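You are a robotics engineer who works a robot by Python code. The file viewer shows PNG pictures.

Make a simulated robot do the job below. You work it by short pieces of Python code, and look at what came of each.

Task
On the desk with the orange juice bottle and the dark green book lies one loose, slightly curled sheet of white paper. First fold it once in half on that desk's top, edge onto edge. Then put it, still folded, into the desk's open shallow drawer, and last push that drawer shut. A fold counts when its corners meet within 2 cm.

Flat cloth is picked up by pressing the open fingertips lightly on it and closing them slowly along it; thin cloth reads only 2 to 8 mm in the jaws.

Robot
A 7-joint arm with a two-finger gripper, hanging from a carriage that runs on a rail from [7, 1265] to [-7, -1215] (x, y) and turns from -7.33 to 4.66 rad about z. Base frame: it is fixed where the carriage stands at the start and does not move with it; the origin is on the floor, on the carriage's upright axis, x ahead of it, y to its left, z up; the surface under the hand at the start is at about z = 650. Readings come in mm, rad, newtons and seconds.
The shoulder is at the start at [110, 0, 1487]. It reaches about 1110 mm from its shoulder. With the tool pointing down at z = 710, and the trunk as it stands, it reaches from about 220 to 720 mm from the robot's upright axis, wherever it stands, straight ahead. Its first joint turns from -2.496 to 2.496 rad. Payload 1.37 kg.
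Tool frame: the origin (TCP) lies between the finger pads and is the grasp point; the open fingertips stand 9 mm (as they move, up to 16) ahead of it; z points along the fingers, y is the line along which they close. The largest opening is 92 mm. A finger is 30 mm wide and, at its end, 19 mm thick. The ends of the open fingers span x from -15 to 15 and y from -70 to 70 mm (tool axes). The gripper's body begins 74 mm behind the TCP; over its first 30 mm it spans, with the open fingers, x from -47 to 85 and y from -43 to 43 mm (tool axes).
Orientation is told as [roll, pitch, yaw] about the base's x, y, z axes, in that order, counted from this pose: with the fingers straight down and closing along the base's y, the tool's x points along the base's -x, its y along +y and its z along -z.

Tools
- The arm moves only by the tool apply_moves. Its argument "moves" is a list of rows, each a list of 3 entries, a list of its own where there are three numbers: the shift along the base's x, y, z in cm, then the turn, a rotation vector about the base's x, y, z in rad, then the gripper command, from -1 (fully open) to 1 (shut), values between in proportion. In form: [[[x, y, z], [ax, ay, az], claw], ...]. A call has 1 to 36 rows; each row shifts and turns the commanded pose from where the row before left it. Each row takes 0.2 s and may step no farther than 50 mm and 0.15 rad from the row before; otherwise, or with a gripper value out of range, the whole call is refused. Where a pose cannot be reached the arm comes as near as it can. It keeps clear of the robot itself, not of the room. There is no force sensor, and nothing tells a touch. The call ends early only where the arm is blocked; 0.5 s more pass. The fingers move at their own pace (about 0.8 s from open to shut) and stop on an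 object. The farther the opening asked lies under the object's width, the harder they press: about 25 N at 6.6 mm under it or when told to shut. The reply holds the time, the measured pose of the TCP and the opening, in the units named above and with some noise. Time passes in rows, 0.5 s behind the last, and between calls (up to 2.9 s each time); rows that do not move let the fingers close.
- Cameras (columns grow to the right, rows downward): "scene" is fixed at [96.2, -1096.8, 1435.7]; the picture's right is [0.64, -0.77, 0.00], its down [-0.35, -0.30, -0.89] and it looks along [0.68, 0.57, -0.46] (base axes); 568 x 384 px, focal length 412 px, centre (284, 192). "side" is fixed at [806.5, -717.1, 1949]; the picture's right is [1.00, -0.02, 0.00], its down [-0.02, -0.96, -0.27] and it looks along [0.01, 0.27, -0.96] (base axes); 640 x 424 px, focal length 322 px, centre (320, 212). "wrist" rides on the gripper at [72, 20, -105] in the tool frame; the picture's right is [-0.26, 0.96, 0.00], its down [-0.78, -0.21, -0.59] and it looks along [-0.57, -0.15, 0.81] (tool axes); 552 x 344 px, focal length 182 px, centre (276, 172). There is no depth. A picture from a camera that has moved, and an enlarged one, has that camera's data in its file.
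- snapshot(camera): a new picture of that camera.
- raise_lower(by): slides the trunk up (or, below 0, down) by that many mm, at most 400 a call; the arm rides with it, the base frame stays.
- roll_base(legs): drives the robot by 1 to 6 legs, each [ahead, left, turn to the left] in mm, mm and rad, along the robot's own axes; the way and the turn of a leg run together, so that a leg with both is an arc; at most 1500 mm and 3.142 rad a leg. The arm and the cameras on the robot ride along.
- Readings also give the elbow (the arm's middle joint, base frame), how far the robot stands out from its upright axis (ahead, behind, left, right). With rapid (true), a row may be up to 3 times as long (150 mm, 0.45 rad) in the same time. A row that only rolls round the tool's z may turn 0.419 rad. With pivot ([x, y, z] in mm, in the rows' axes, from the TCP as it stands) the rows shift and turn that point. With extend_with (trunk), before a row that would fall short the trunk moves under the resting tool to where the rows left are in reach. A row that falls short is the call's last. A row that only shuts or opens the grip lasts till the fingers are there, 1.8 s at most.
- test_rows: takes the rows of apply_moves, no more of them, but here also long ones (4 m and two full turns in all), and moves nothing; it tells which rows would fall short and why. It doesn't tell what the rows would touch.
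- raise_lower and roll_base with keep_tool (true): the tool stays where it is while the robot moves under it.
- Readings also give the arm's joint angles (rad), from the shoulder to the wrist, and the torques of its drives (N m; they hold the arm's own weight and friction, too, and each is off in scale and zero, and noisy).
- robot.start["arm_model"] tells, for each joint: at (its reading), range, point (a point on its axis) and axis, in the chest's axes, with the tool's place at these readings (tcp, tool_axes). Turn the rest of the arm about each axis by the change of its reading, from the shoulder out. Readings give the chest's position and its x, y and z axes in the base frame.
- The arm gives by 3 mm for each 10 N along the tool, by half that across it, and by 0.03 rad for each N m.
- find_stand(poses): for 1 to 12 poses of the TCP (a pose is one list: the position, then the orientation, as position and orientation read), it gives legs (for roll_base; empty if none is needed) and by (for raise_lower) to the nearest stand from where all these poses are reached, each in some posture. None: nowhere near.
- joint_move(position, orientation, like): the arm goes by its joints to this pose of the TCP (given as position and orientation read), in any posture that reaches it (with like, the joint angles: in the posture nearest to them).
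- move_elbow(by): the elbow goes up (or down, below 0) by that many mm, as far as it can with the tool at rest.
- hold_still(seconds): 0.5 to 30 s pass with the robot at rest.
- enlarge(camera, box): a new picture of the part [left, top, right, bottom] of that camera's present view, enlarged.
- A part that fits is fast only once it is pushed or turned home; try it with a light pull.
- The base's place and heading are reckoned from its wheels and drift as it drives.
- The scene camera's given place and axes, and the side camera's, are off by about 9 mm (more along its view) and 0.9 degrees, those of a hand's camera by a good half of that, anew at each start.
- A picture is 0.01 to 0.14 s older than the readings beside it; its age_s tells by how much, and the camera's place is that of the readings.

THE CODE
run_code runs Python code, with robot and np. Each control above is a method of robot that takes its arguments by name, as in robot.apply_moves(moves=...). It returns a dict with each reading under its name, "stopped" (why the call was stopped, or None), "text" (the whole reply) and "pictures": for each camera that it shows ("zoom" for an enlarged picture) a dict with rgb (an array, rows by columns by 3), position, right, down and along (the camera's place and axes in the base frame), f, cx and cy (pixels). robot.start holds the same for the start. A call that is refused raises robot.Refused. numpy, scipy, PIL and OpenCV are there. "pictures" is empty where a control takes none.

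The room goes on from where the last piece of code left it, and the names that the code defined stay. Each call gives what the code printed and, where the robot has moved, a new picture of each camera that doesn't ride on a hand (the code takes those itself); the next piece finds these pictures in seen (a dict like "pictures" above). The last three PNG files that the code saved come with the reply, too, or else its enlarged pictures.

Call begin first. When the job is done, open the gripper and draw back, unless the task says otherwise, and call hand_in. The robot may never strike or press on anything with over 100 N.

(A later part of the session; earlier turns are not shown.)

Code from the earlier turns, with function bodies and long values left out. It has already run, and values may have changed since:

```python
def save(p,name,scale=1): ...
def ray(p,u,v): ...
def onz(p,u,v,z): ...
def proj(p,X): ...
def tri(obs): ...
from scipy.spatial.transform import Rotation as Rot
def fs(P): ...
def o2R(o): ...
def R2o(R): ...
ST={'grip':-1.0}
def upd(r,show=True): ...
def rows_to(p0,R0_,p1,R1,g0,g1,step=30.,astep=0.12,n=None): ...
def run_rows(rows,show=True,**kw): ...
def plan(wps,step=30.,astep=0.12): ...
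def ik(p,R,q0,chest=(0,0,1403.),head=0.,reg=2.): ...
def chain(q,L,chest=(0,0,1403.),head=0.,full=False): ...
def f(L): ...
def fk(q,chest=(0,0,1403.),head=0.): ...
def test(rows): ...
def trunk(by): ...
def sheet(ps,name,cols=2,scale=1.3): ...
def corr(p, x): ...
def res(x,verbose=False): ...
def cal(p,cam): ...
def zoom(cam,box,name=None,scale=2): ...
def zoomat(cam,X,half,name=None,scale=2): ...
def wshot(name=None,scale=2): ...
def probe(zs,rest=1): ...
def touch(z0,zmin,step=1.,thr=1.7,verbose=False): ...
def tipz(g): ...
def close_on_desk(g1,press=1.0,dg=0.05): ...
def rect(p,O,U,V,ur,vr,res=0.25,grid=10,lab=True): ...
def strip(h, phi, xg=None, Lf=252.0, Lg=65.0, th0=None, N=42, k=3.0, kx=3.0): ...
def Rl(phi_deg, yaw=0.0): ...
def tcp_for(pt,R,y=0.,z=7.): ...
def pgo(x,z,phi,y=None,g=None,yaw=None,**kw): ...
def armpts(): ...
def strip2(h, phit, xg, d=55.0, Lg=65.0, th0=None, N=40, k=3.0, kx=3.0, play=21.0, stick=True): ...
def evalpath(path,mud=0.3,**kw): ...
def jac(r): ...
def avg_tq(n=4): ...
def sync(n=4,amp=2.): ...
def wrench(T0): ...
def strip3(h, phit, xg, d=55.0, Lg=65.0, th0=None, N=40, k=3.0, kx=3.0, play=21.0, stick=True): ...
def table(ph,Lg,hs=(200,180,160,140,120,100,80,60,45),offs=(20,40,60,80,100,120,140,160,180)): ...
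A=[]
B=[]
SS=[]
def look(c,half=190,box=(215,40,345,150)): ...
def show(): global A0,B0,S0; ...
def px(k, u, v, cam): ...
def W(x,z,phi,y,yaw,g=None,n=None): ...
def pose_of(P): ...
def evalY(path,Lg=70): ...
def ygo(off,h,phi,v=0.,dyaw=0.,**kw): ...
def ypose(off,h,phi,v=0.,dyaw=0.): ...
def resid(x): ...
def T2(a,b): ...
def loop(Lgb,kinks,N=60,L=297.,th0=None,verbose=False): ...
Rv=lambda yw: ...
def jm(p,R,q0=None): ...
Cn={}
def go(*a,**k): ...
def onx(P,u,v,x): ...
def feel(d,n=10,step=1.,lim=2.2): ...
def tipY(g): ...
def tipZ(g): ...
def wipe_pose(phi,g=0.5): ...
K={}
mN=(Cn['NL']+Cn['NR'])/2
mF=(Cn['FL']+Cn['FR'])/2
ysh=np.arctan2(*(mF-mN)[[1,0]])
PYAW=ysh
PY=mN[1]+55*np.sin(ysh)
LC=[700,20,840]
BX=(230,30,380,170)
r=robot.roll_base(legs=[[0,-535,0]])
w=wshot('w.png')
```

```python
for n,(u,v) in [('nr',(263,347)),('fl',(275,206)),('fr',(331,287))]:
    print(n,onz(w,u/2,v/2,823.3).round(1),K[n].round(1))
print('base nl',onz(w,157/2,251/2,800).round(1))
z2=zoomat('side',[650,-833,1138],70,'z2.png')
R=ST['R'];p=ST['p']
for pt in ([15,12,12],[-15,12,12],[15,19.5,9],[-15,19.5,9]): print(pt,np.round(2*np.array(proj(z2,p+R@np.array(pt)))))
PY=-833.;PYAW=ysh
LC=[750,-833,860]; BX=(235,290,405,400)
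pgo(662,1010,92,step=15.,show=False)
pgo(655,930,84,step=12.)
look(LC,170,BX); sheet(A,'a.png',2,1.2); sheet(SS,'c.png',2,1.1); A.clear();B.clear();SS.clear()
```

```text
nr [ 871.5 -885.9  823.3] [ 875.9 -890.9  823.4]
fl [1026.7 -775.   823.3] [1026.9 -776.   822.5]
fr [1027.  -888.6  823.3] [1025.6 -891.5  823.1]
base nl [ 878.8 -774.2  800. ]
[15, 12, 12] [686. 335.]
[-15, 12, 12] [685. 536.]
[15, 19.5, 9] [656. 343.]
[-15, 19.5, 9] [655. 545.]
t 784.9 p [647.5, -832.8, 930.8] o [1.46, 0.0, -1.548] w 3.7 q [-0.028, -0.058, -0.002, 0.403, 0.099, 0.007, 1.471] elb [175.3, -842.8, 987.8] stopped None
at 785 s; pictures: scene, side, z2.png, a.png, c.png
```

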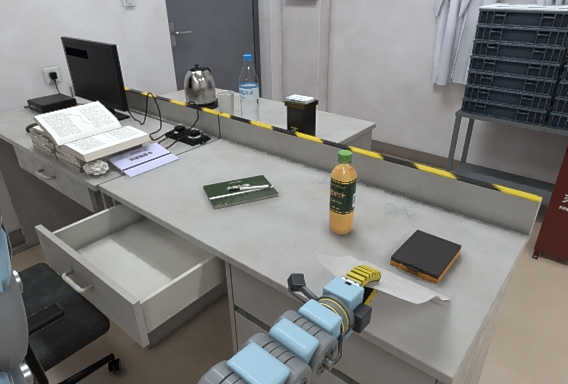

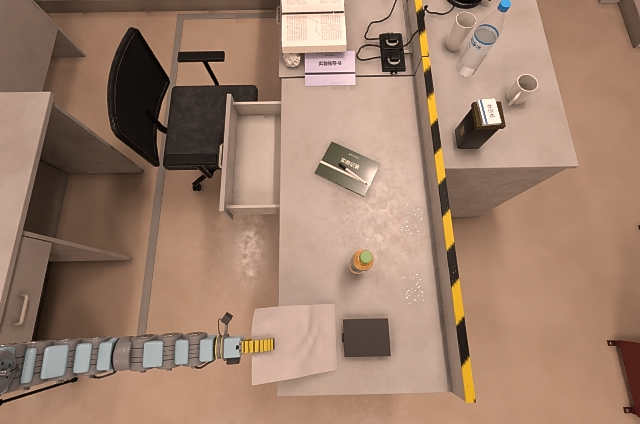

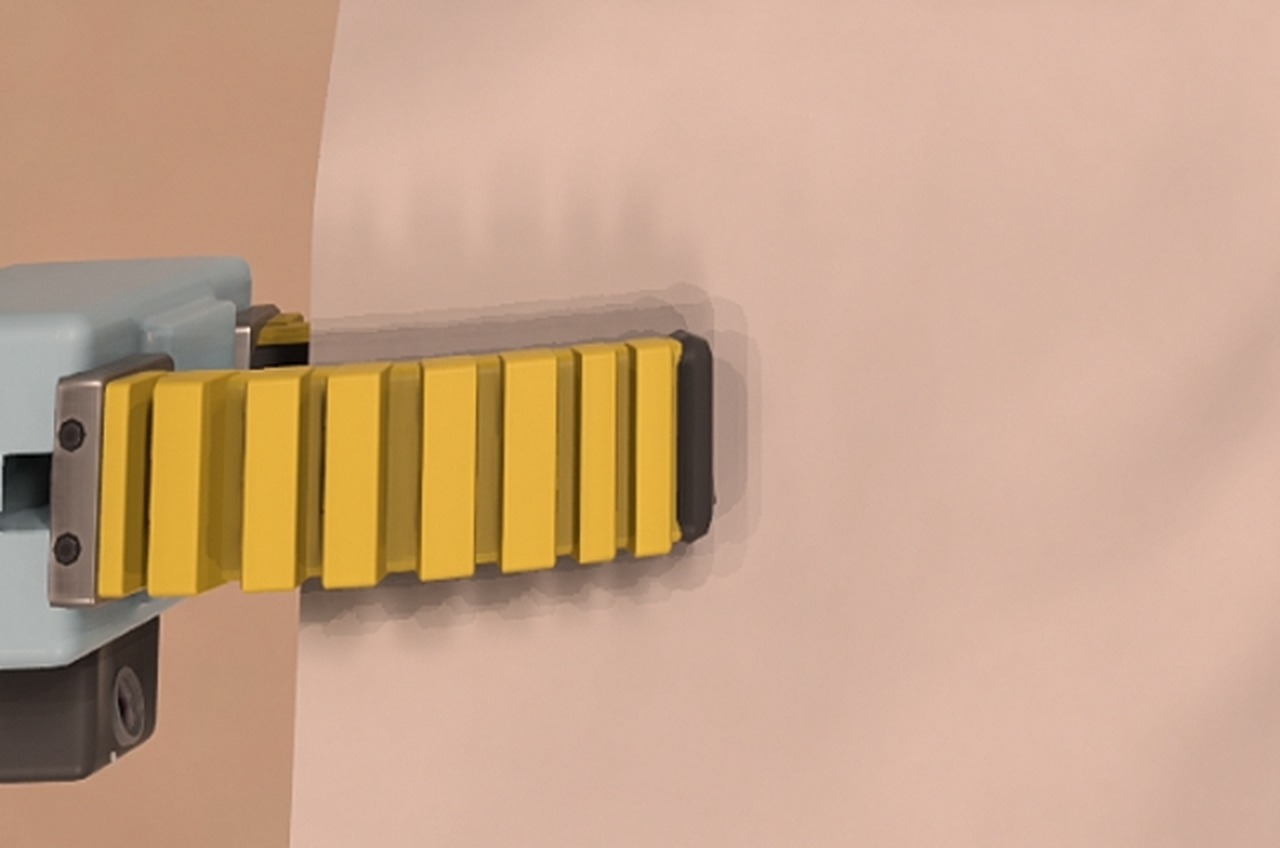

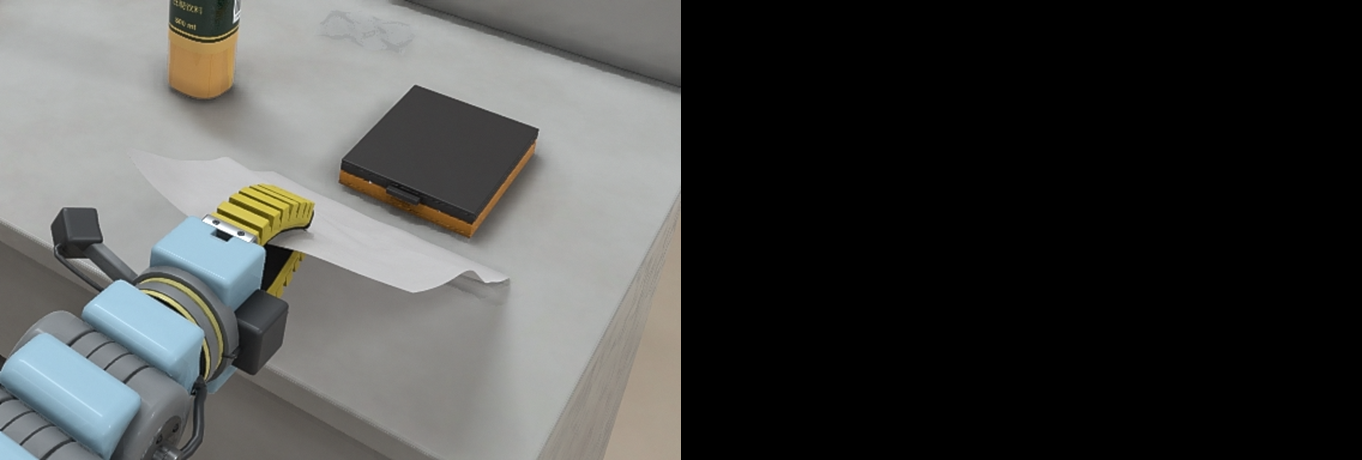

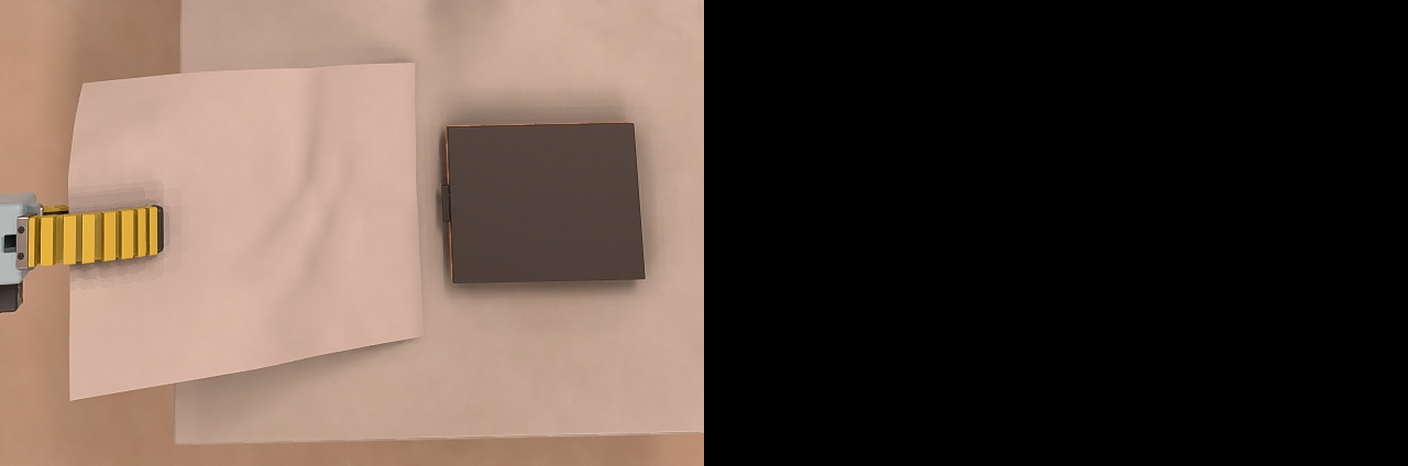

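```python
pgo(642,870,80,step=10.,show=False)
pgo(632,815,80,step=10.)
look(LC,170,BX)
pgo(630,806,80,g=0.4,n=4)
pgo(630,800,80,g=-0.6,n=6)
look(LC,170,BX); show()
```

```text
t 789.3 p [626.7, -833.2, 817.1] o [1.395, -0.001, -1.547] w 3.7 q [-0.077, -0.026, 0.016, 0.281, 0.134, 0.117, 1.485] elb [176.0, -852.8, 961.6] stopped None
t 790.8 p [623.5, -832.9, 806.6] o [1.4, -0.001, -1.548] w 29.1 q [-0.084, -0.021, 0.017, 0.267, 0.136, 0.133, 1.491] elb [178.2, -848.7, 962.6] stopped None
t 792.1 p [623.9, -832.4, 801.1] o [1.399, 0.0, -1.549] w 74.6 q [-0.087, -0.017, 0.017, 0.257, 0.136, 0.141, 1.492] elb [182.4, -845.7, 961.8] stopped None
at 792 s; pictures: scene, side, a.png, b.png, c.png
```

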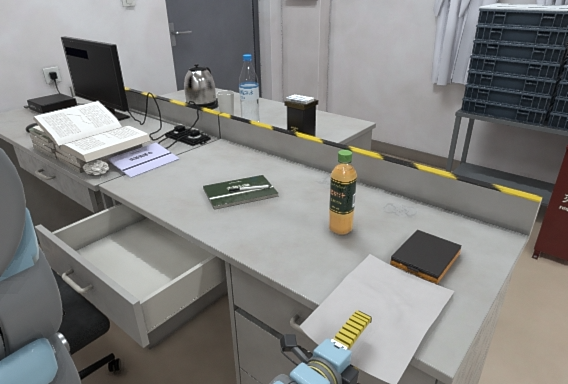

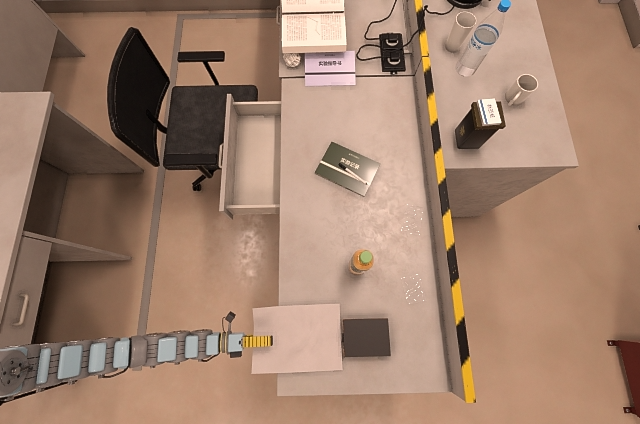

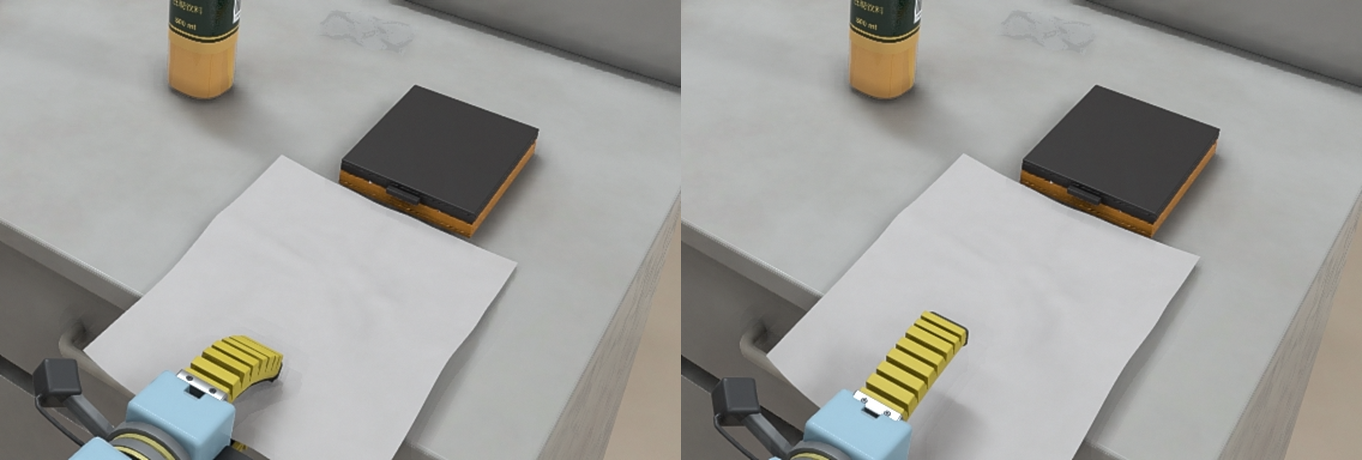

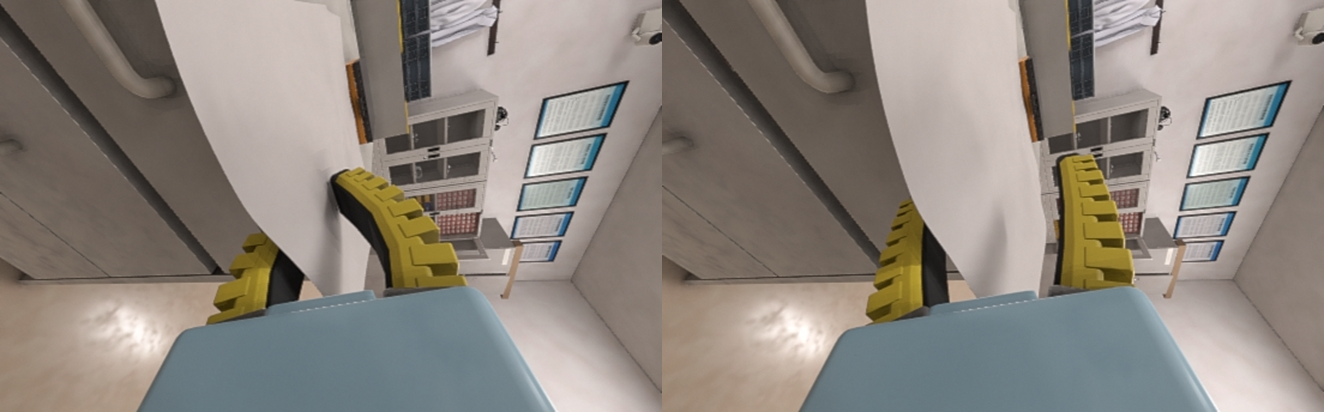

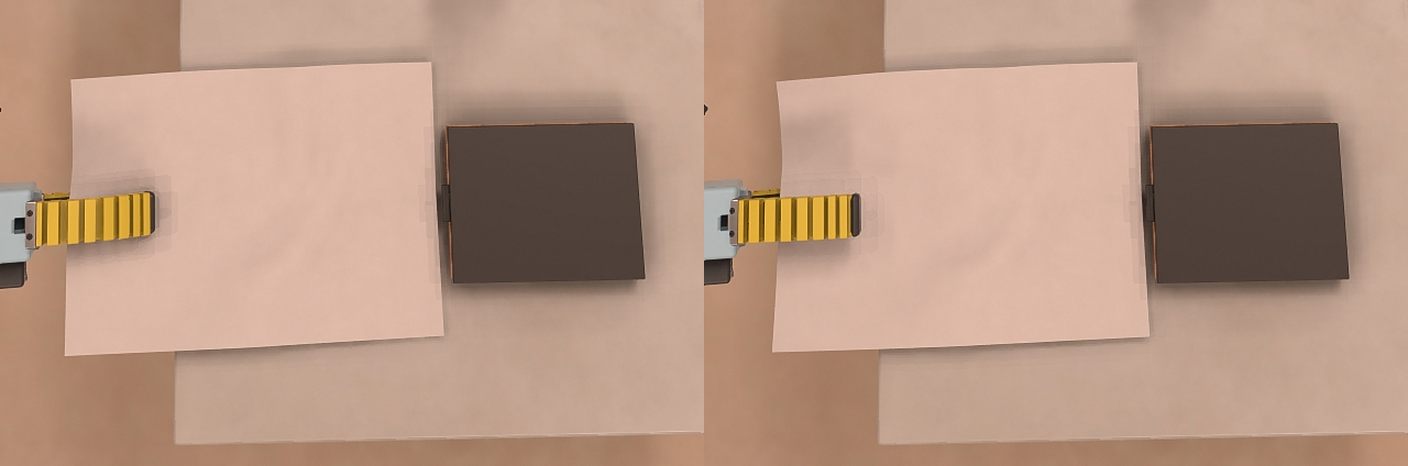

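```python
import inspect, time
pgo(555,808,80)
z1=zoomat('scene',[730,-833,820],190,'a.png'); z2=zoom('side',(235,290,405,400),'b.png'); w=wshot('c.png')
print(ST['r']['text'])
```

```text
t 793.8 p [549.4, -830.6, 809.6] o [1.399, 0.0, -1.549] w 74.6 q [-0.056, -0.089, 0.002, 0.318, 0.073, 0.133, 1.51] elb [101.8, -844.6, 964.6] stopped None
time: 793.8
position: [549.4, -830.6, 809.6]
orientation: [1.399, 0.0, -1.549]
width: 74.6
joint angles: [-0.056, -0.089, 0.002, 0.318, 0.073, 0.133, 1.51]
joint torques: [0.21, 6.82, -0.77, 5.86, -0.15, 1.07, -0.08]
elbow: [101.8, -844.6, 964.6]
joints allow a turn about the tool's z of: [2.094, -5.236]
trunk travel left (down, up): [-398.0, 183.0]
robot x, y, heading: [-3.9, -846.1, -0.003]
stands out: [575.0, 140.0, 112.0, 123.0]
chest position: [-4.6, -845.0, 1480.6]
chest axes: [[1.0, -0.0032, -0.0001], [0.0032, 1.0, 0.0001], [0.0001, -0.0001, 1.0]]
at 794 s; pictures: scene, side, a.png, b.png, c.png
```

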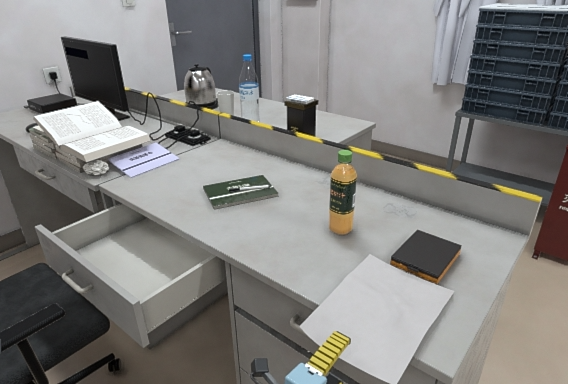

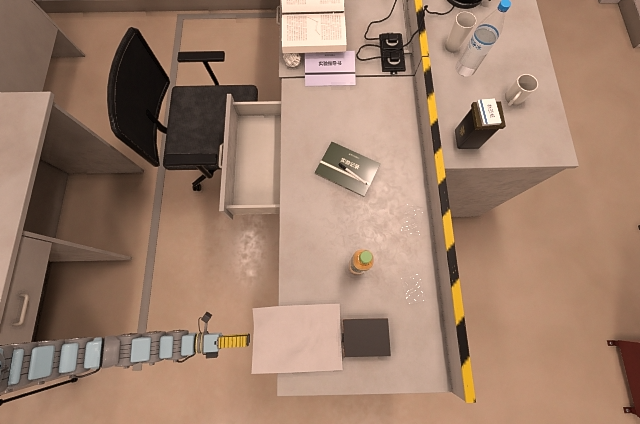

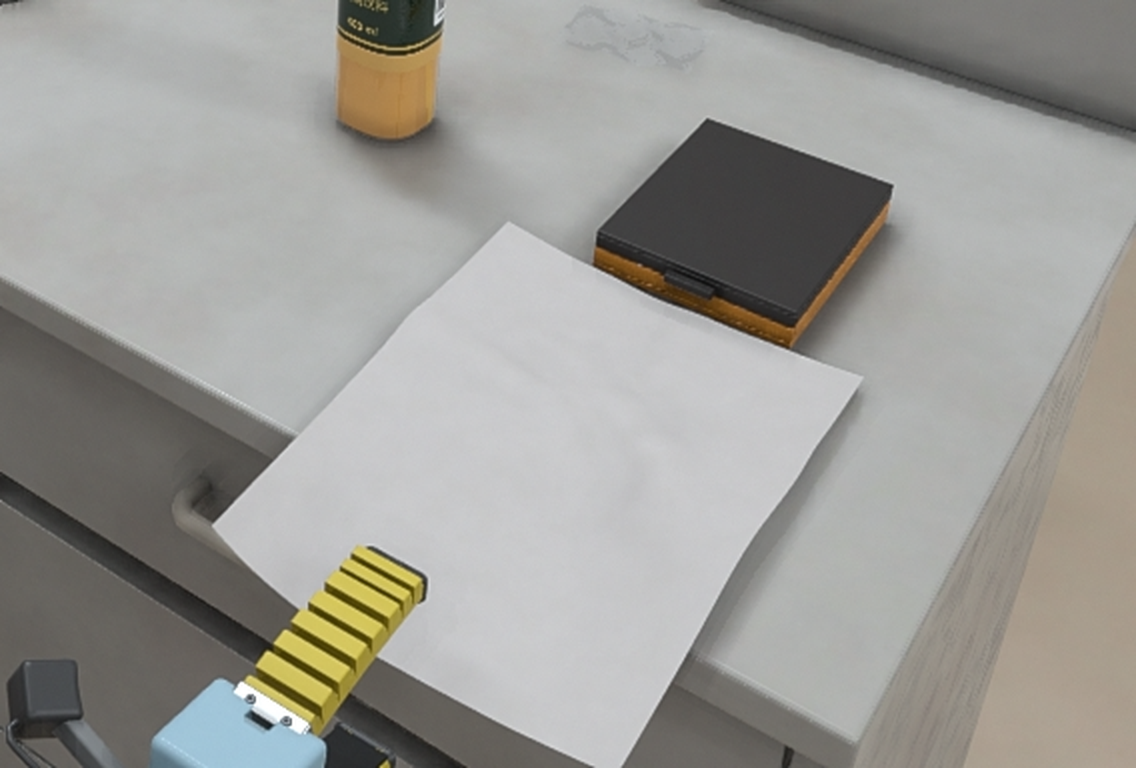

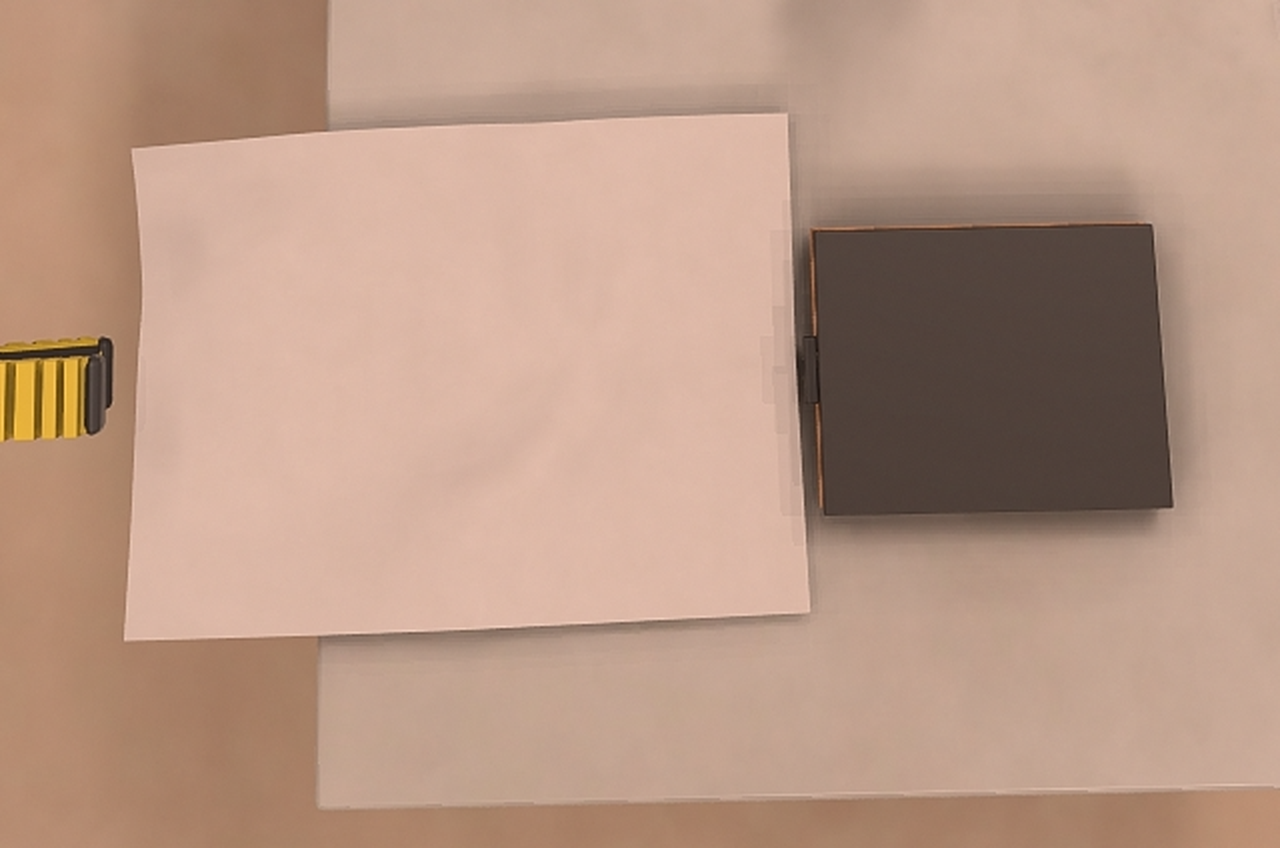

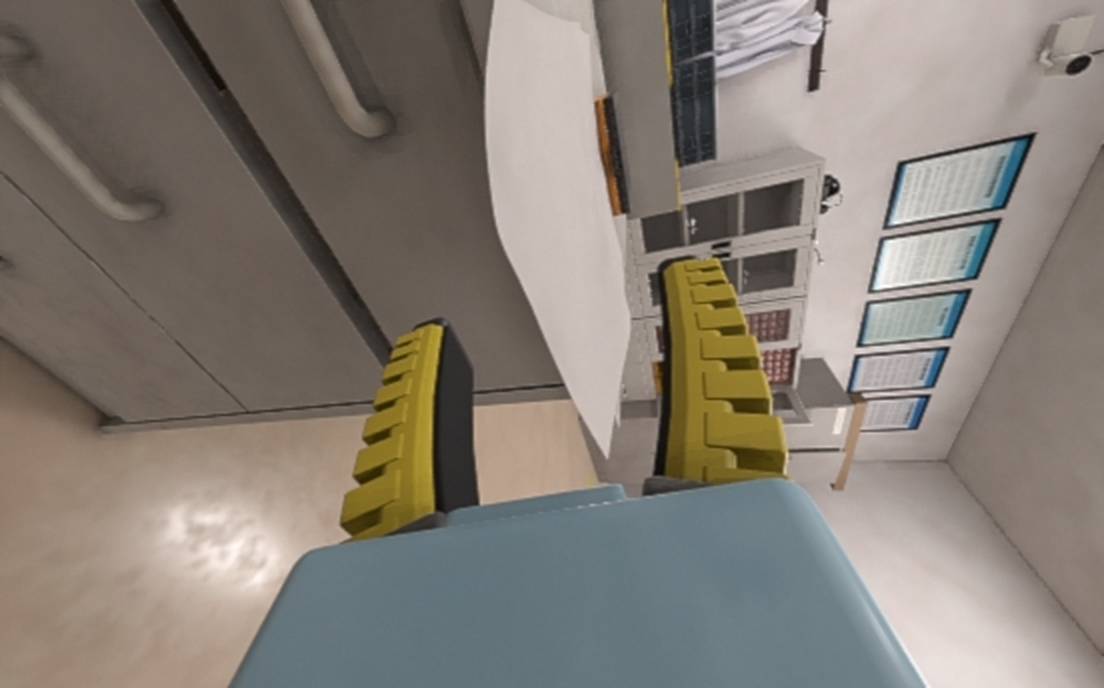

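```python
print(T2((213,524),(132,149)), T2((508,222),(787,114)), T2((863,378),(809,612)))
def Rs(phi,yaw=None):
    yaw=PYAW if yaw is None else yaw
    return Rot.from_euler('z',yaw).as_matrix()@Rot.from_euler('y',-np.radians(phi)).as_matrix()@o2R([0,0,0])
def sp(x,h,phi,y=None,yaw=None):
    # TCP such that the fingertips' front corner (tool x=-15, z=+10) is at (x, 800+h)
    R=Rs(phi,yaw); y=(PY+(x-727)*PYAW) if y is None else y
    return np.array([x,y,800+h])-R@np.array([-15,0,10.]),R
def sgo(x,h,phi,y=None,yaw=None,g=None,**kw):
    p,R=sp(x,h,phi,y,yaw); return go(p,R,g,**kw)
pgo(525,800,82)
p,R=sp(540,-20,85); print(p)
go(p,R,-1)
print(ST['r']['text'])
```

```text
(array([ 571.7, -732.5,  813.4]), array([0.3, 0.3])) (array([ 867.1, -724.7,  812. ]), array([0.2, 0.2])) (array([ 868.4, -931.6,  806.3]), array([0.4, 0.4]))
t 794.7 p [518.1, -831.1, 800.1] o [1.429, -0.004, -1.548] w 74.6 q [-0.065, -0.105, 0.0, 0.307, 0.077, 0.171, 1.508] elb [79.1, -846.7, 961.5] stopped None
[ 528.734 -837.662  765.929]
t 797.9 p [529.5, -835.3, 765.9] o [0.036, -1.48, -0.013] w 92.0 q [0.243, -0.054, -0.044, 0.209, -0.38, 0.272, 0.157] elb [118.9, -823.8, 946.6] stopped None
time: 797.9
position: [529.5, -835.3, 765.9]
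orientation: [0.036, -1.48, -0.013]
width: 92.0
joint angles: [0.243, -0.054, -0.044, 0.209, -0.38, 0.272, 0.157]
joint torques: [-0.35, 5.94, -2.37, 4.35, 0.26, 1.19, -0.05]
elbow: [118.9, -823.8, 946.6]
joints allow a turn about the tool's z of: [3.142, -3.491]
trunk travel left (down, up): [-398.0, 183.0]
robot x, y, heading: [-3.9, -846.2, -0.003]
stands out: [549.0, 140.0, 100.0, 124.0]
chest position: [-4.5, -845.1, 1480.6]
chest axes: [[1.0, -0.0032, 0.0], [0.0032, 1.0, -0.0001], [0.0, 0.0001, 1.0]]
at 798 s; pictures: scene, side
```

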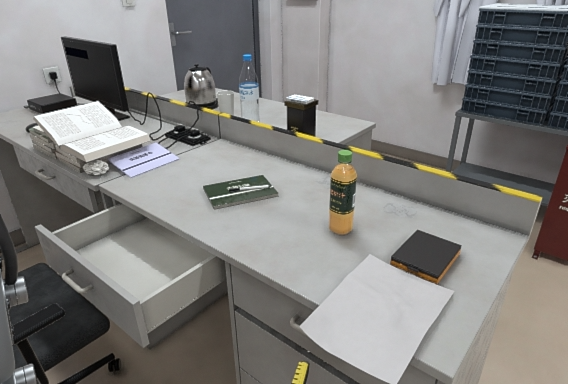

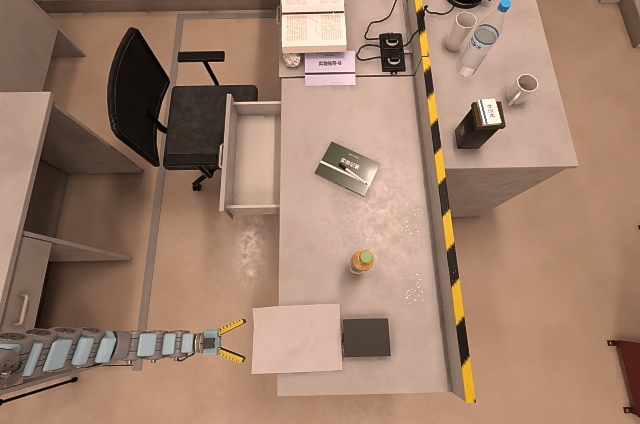

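```python
A.clear();B.clear();SS.clear()
LC=[730,-833,860]; BX=(205,285,405,405)
sgo(560,-28,87); look(LC,200,BX)
sgo(640,-26,87); look(LC,200,BX)
sgo(640,10,85,step=12); look(LC,200,BX)
sgo(646,36,80,step=12); look(LC,200,BX)
show()
```

```text
t 799.2 p [550.9, -836.9, 757.6] o [0.037, -1.514, -0.013] w 92.0 q [0.272, -0.016, -0.049, 0.154, -0.368, 0.316, 0.105] elb [151.6, -828.5, 948.1] stopped None
t 800.4 p [630.7, -833.7, 761.9] o [0.037, -1.514, -0.013] w 92.0 q [0.302, 0.072, -0.075, 0.066, -0.337, 0.337, 0.016] elb [239.3, -840.7, 956.2] stopped None
t 801.8 p [630.8, -834.9, 796.4] o [-0.008, -1.484, 0.031] w 92.0 q [0.225, 0.007, -0.068, 0.197, -0.38, 0.223, 0.141] elb [198.5, -825.9, 956.8] stopped None
t 802.9 p [634.4, -833.3, 822.9] o [0.007, -1.393, 0.016] w 92.0 q [0.136, -0.026, -0.058, 0.288, -0.463, 0.11, 0.298] elb [184.2, -823.9, 971.1] stopped None
at 803 s; pictures: scene, side, a.png, b.png, c.png
```

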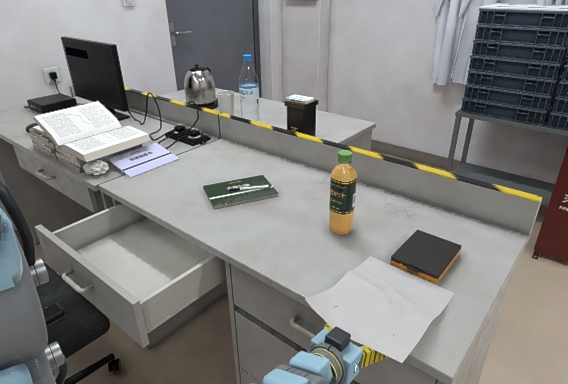

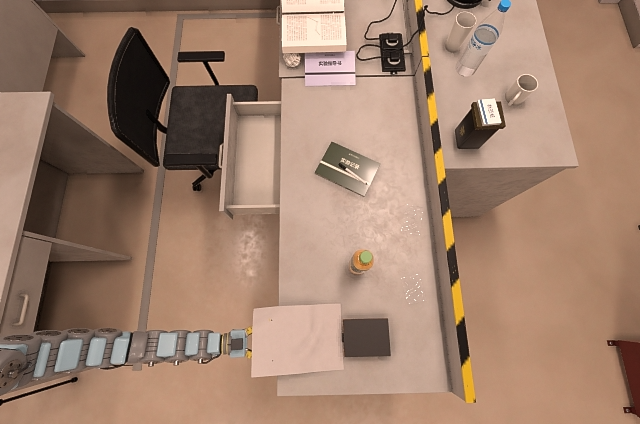

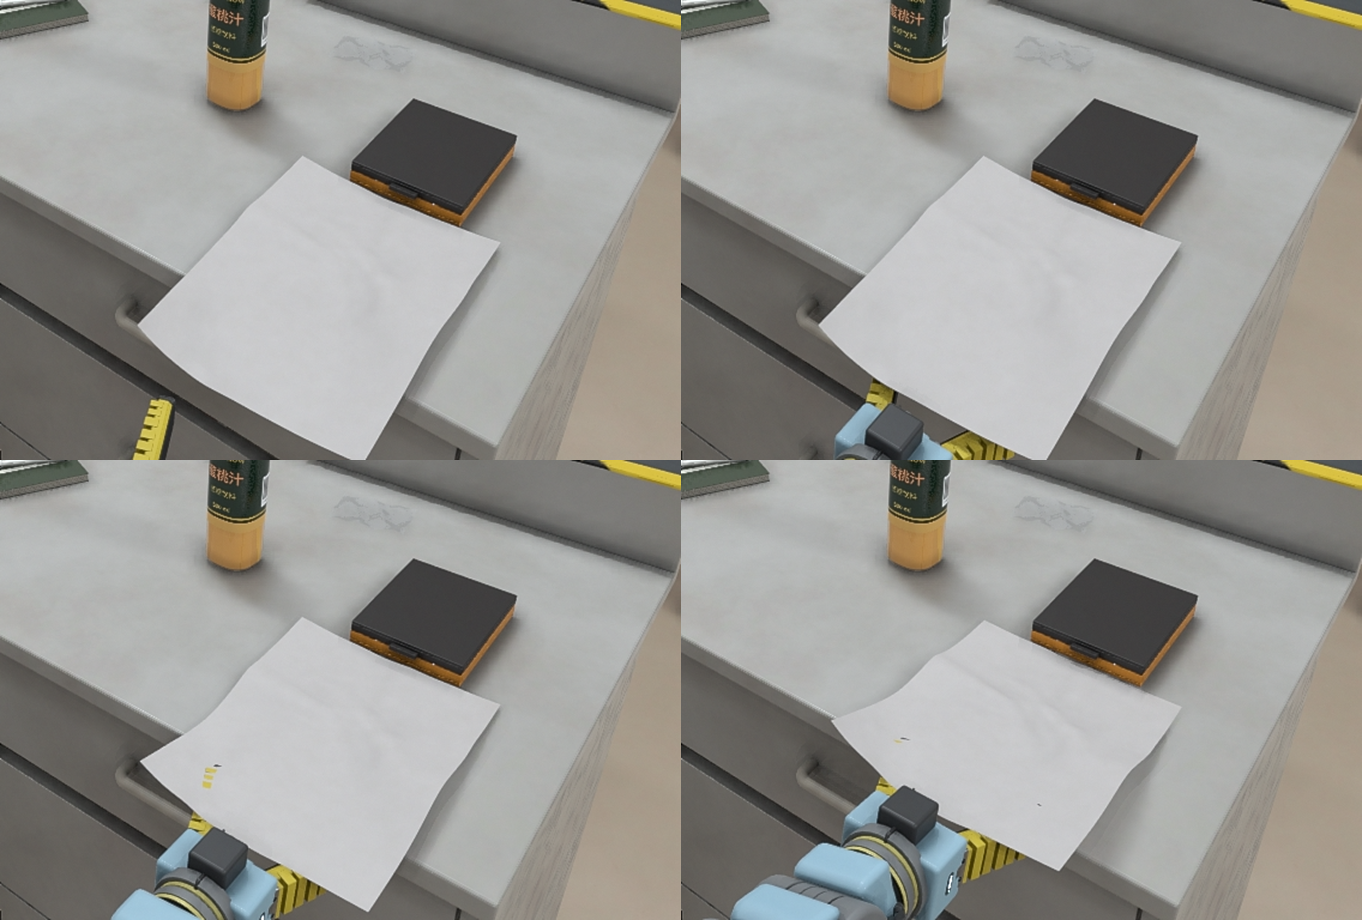

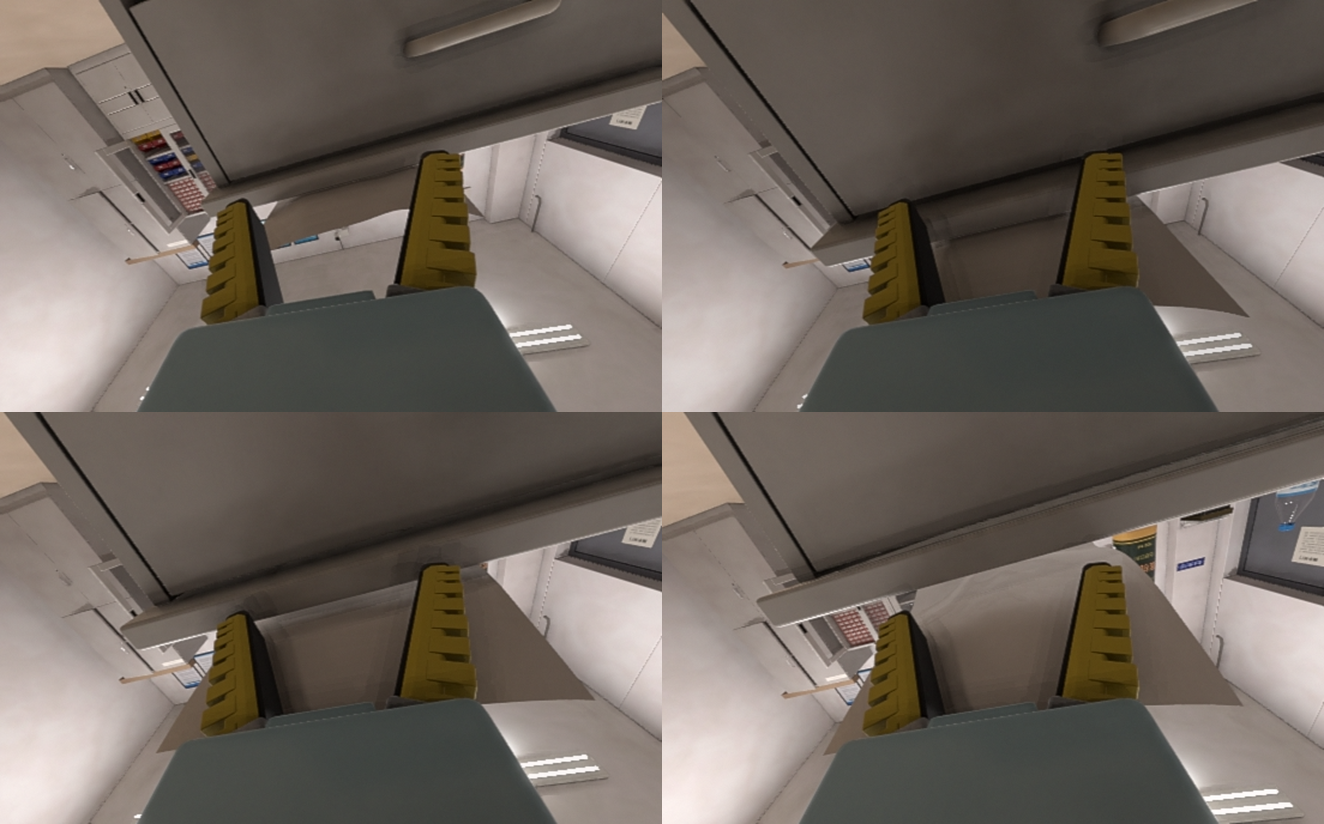

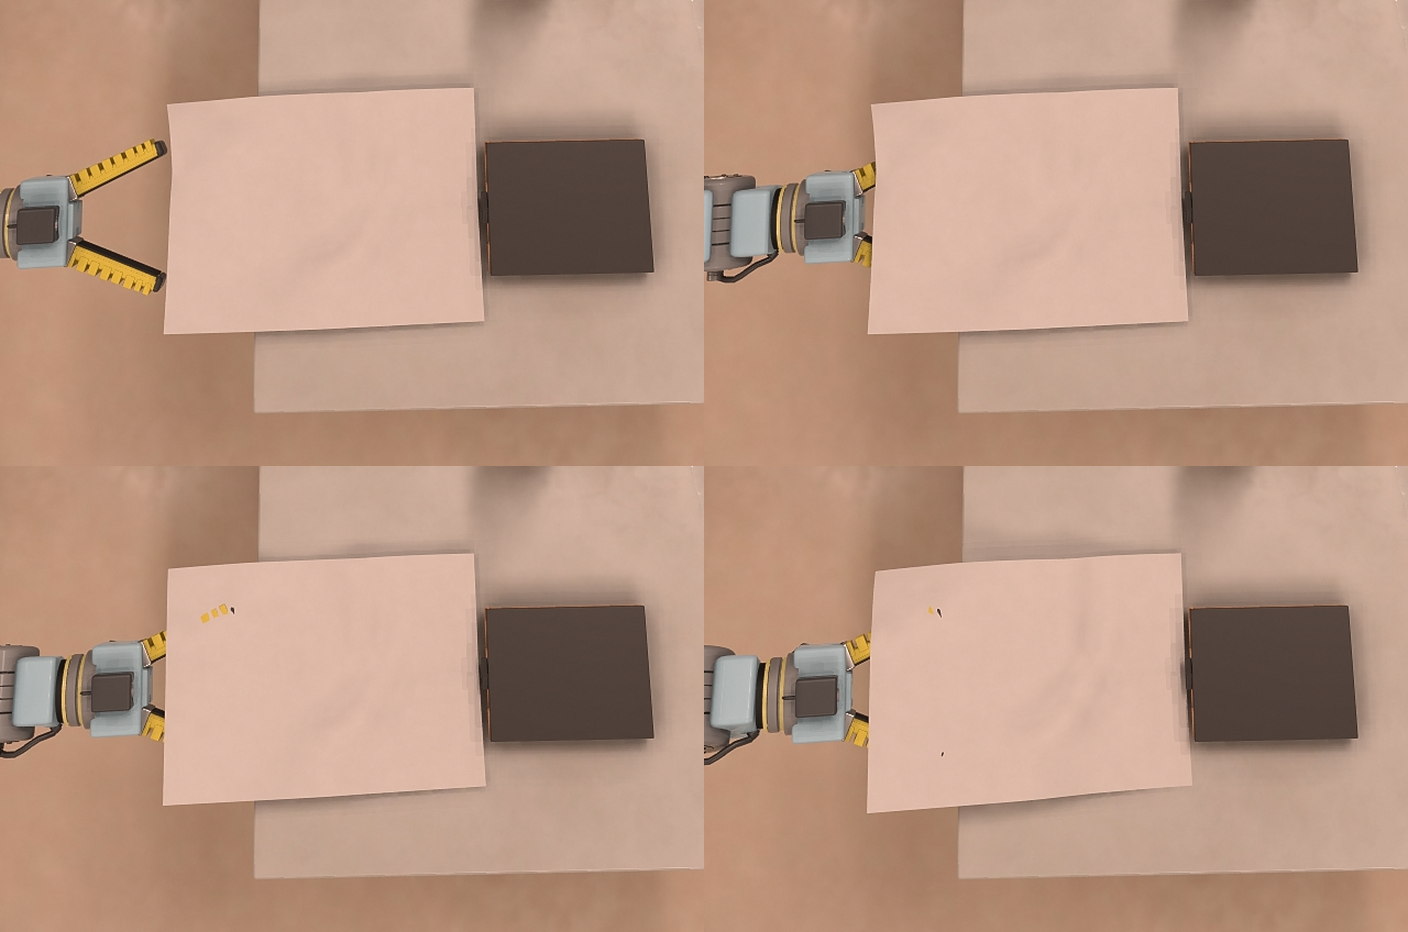

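```python
for a in [(654,50,72),(667,70,62),(683,86,52),(703,96,42)]:
    sgo(*a,step=8,astep=0.06); look(LC,200,BX)
show()
```

```text
t 804.1 p [640.4, -834.3, 840.0] o [0.004, -1.258, 0.025] w 92.0 q [-0.061, -0.04, 0.021, 0.356, -0.391, -0.017, 0.443] elb [183.2, -851.3, 978.7] stopped None
t 805.4 p [652.2, -833.4, 860.8] o [-0.002, -1.08, 0.026] w 92.0 q [-0.26, -0.044, 0.164, 0.412, -0.166, -0.166, 0.562] elb [210.2, -898.0, 1006.4] stopped None
t 806.7 p [667.2, -833.5, 880.1] o [0.0, -0.906, 0.025] w 92.0 q [-0.307, -0.024, 0.265, 0.44, 0.131, -0.279, 0.517] elb [253.3, -917.3, 1033.7] stopped None
t 808.0 p [684.9, -833.8, 892.8] o [0.006, -0.73, 0.02] w 92.0 q [-0.295, 0.021, 0.3, 0.442, 0.34, -0.372, 0.417] elb [305.8, -918.7, 1067.9] stopped None
at 808 s; pictures: scene, side, a.png, b.png, c.png
```

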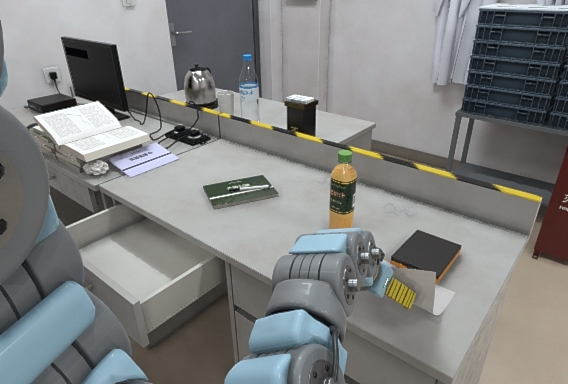

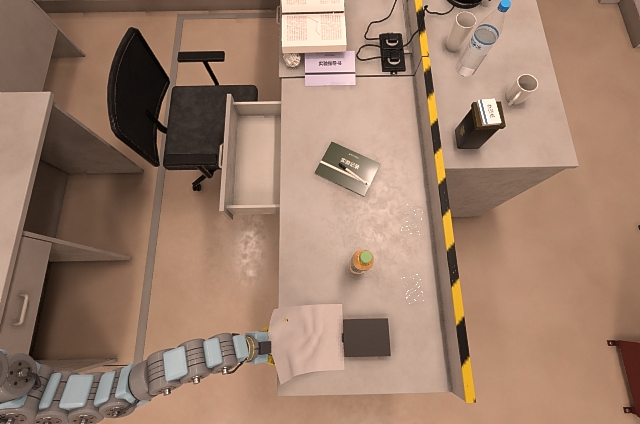

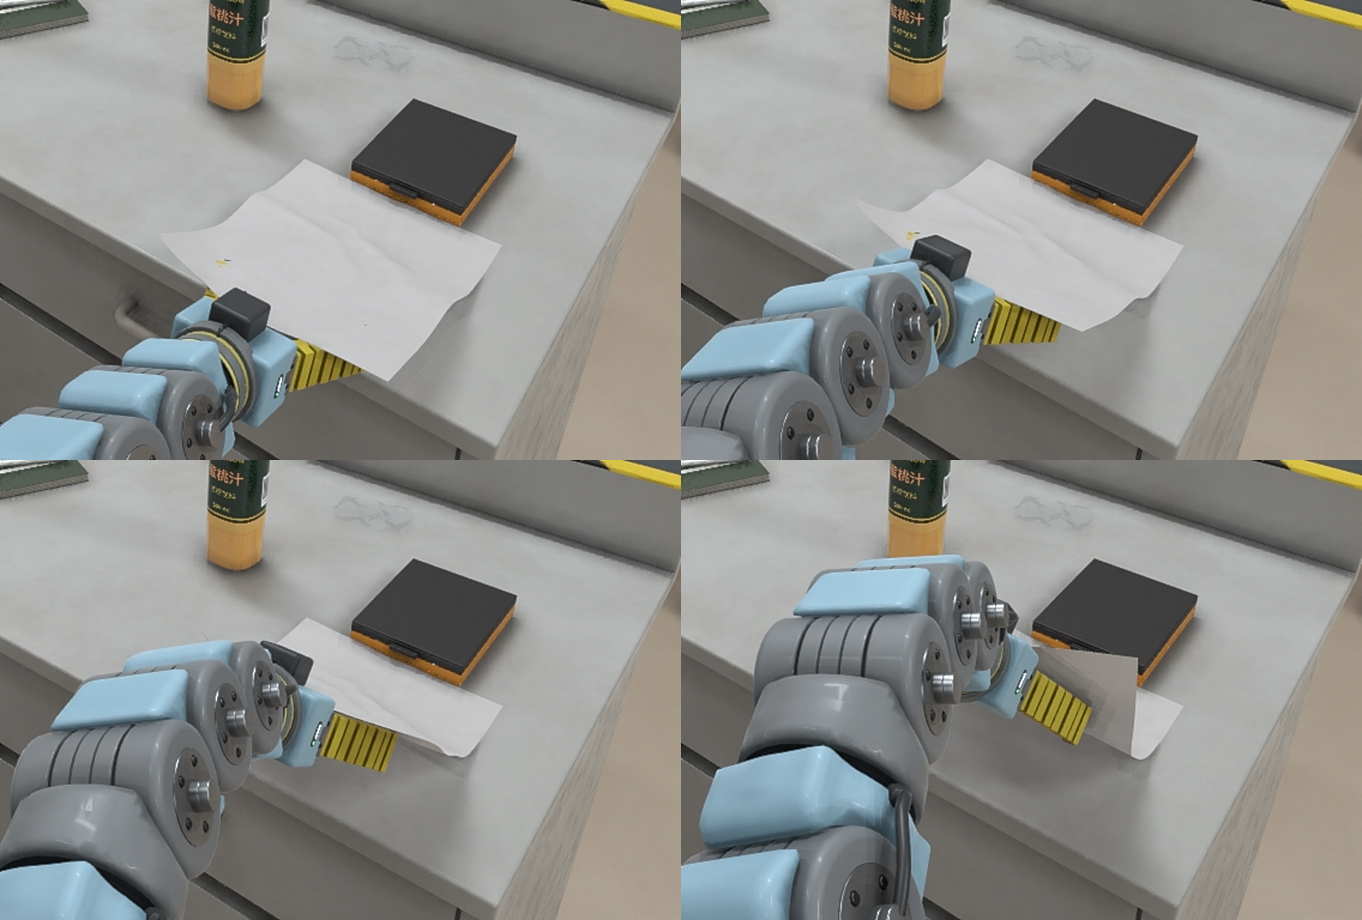

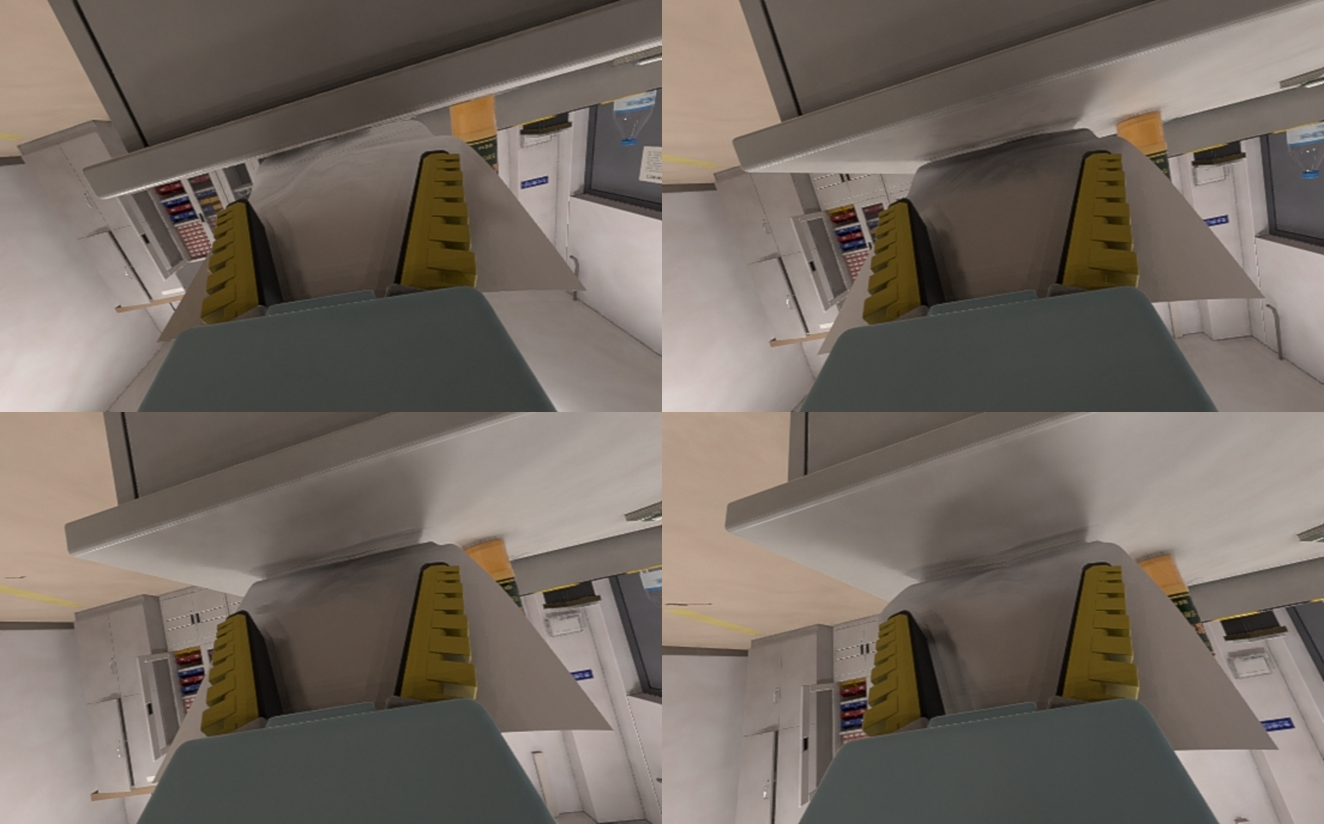

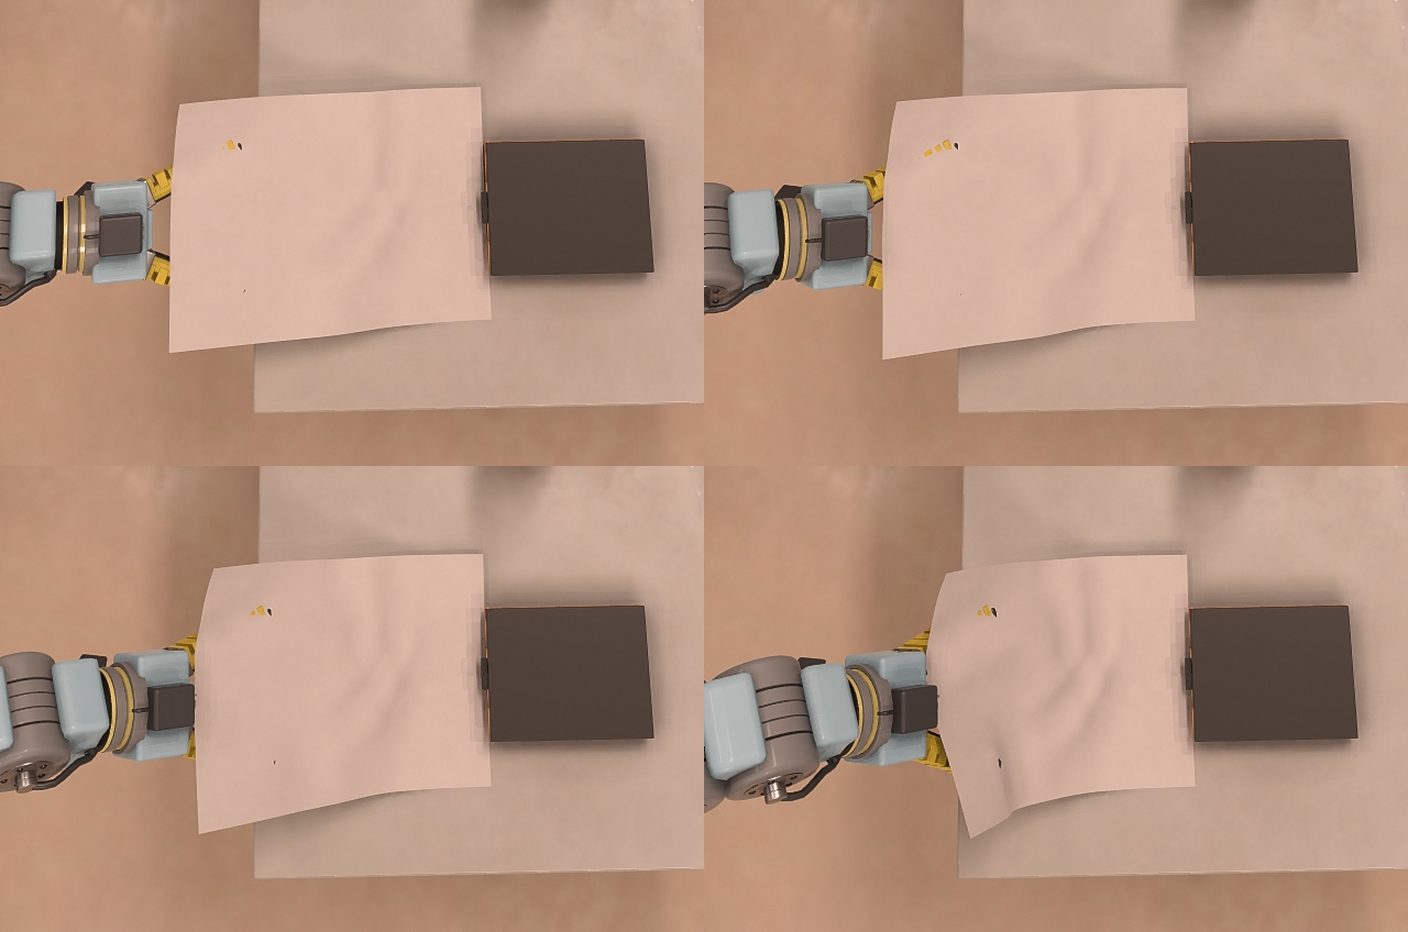

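```python
z1=zoomat('scene',[760,-850,860],150,'a.png'); z2=zoom('side',(250,295,390,390),'b.png'); w=wshot('c.png')
```

```text
at 808 s; pictures: a.png, b.png, c.png
```

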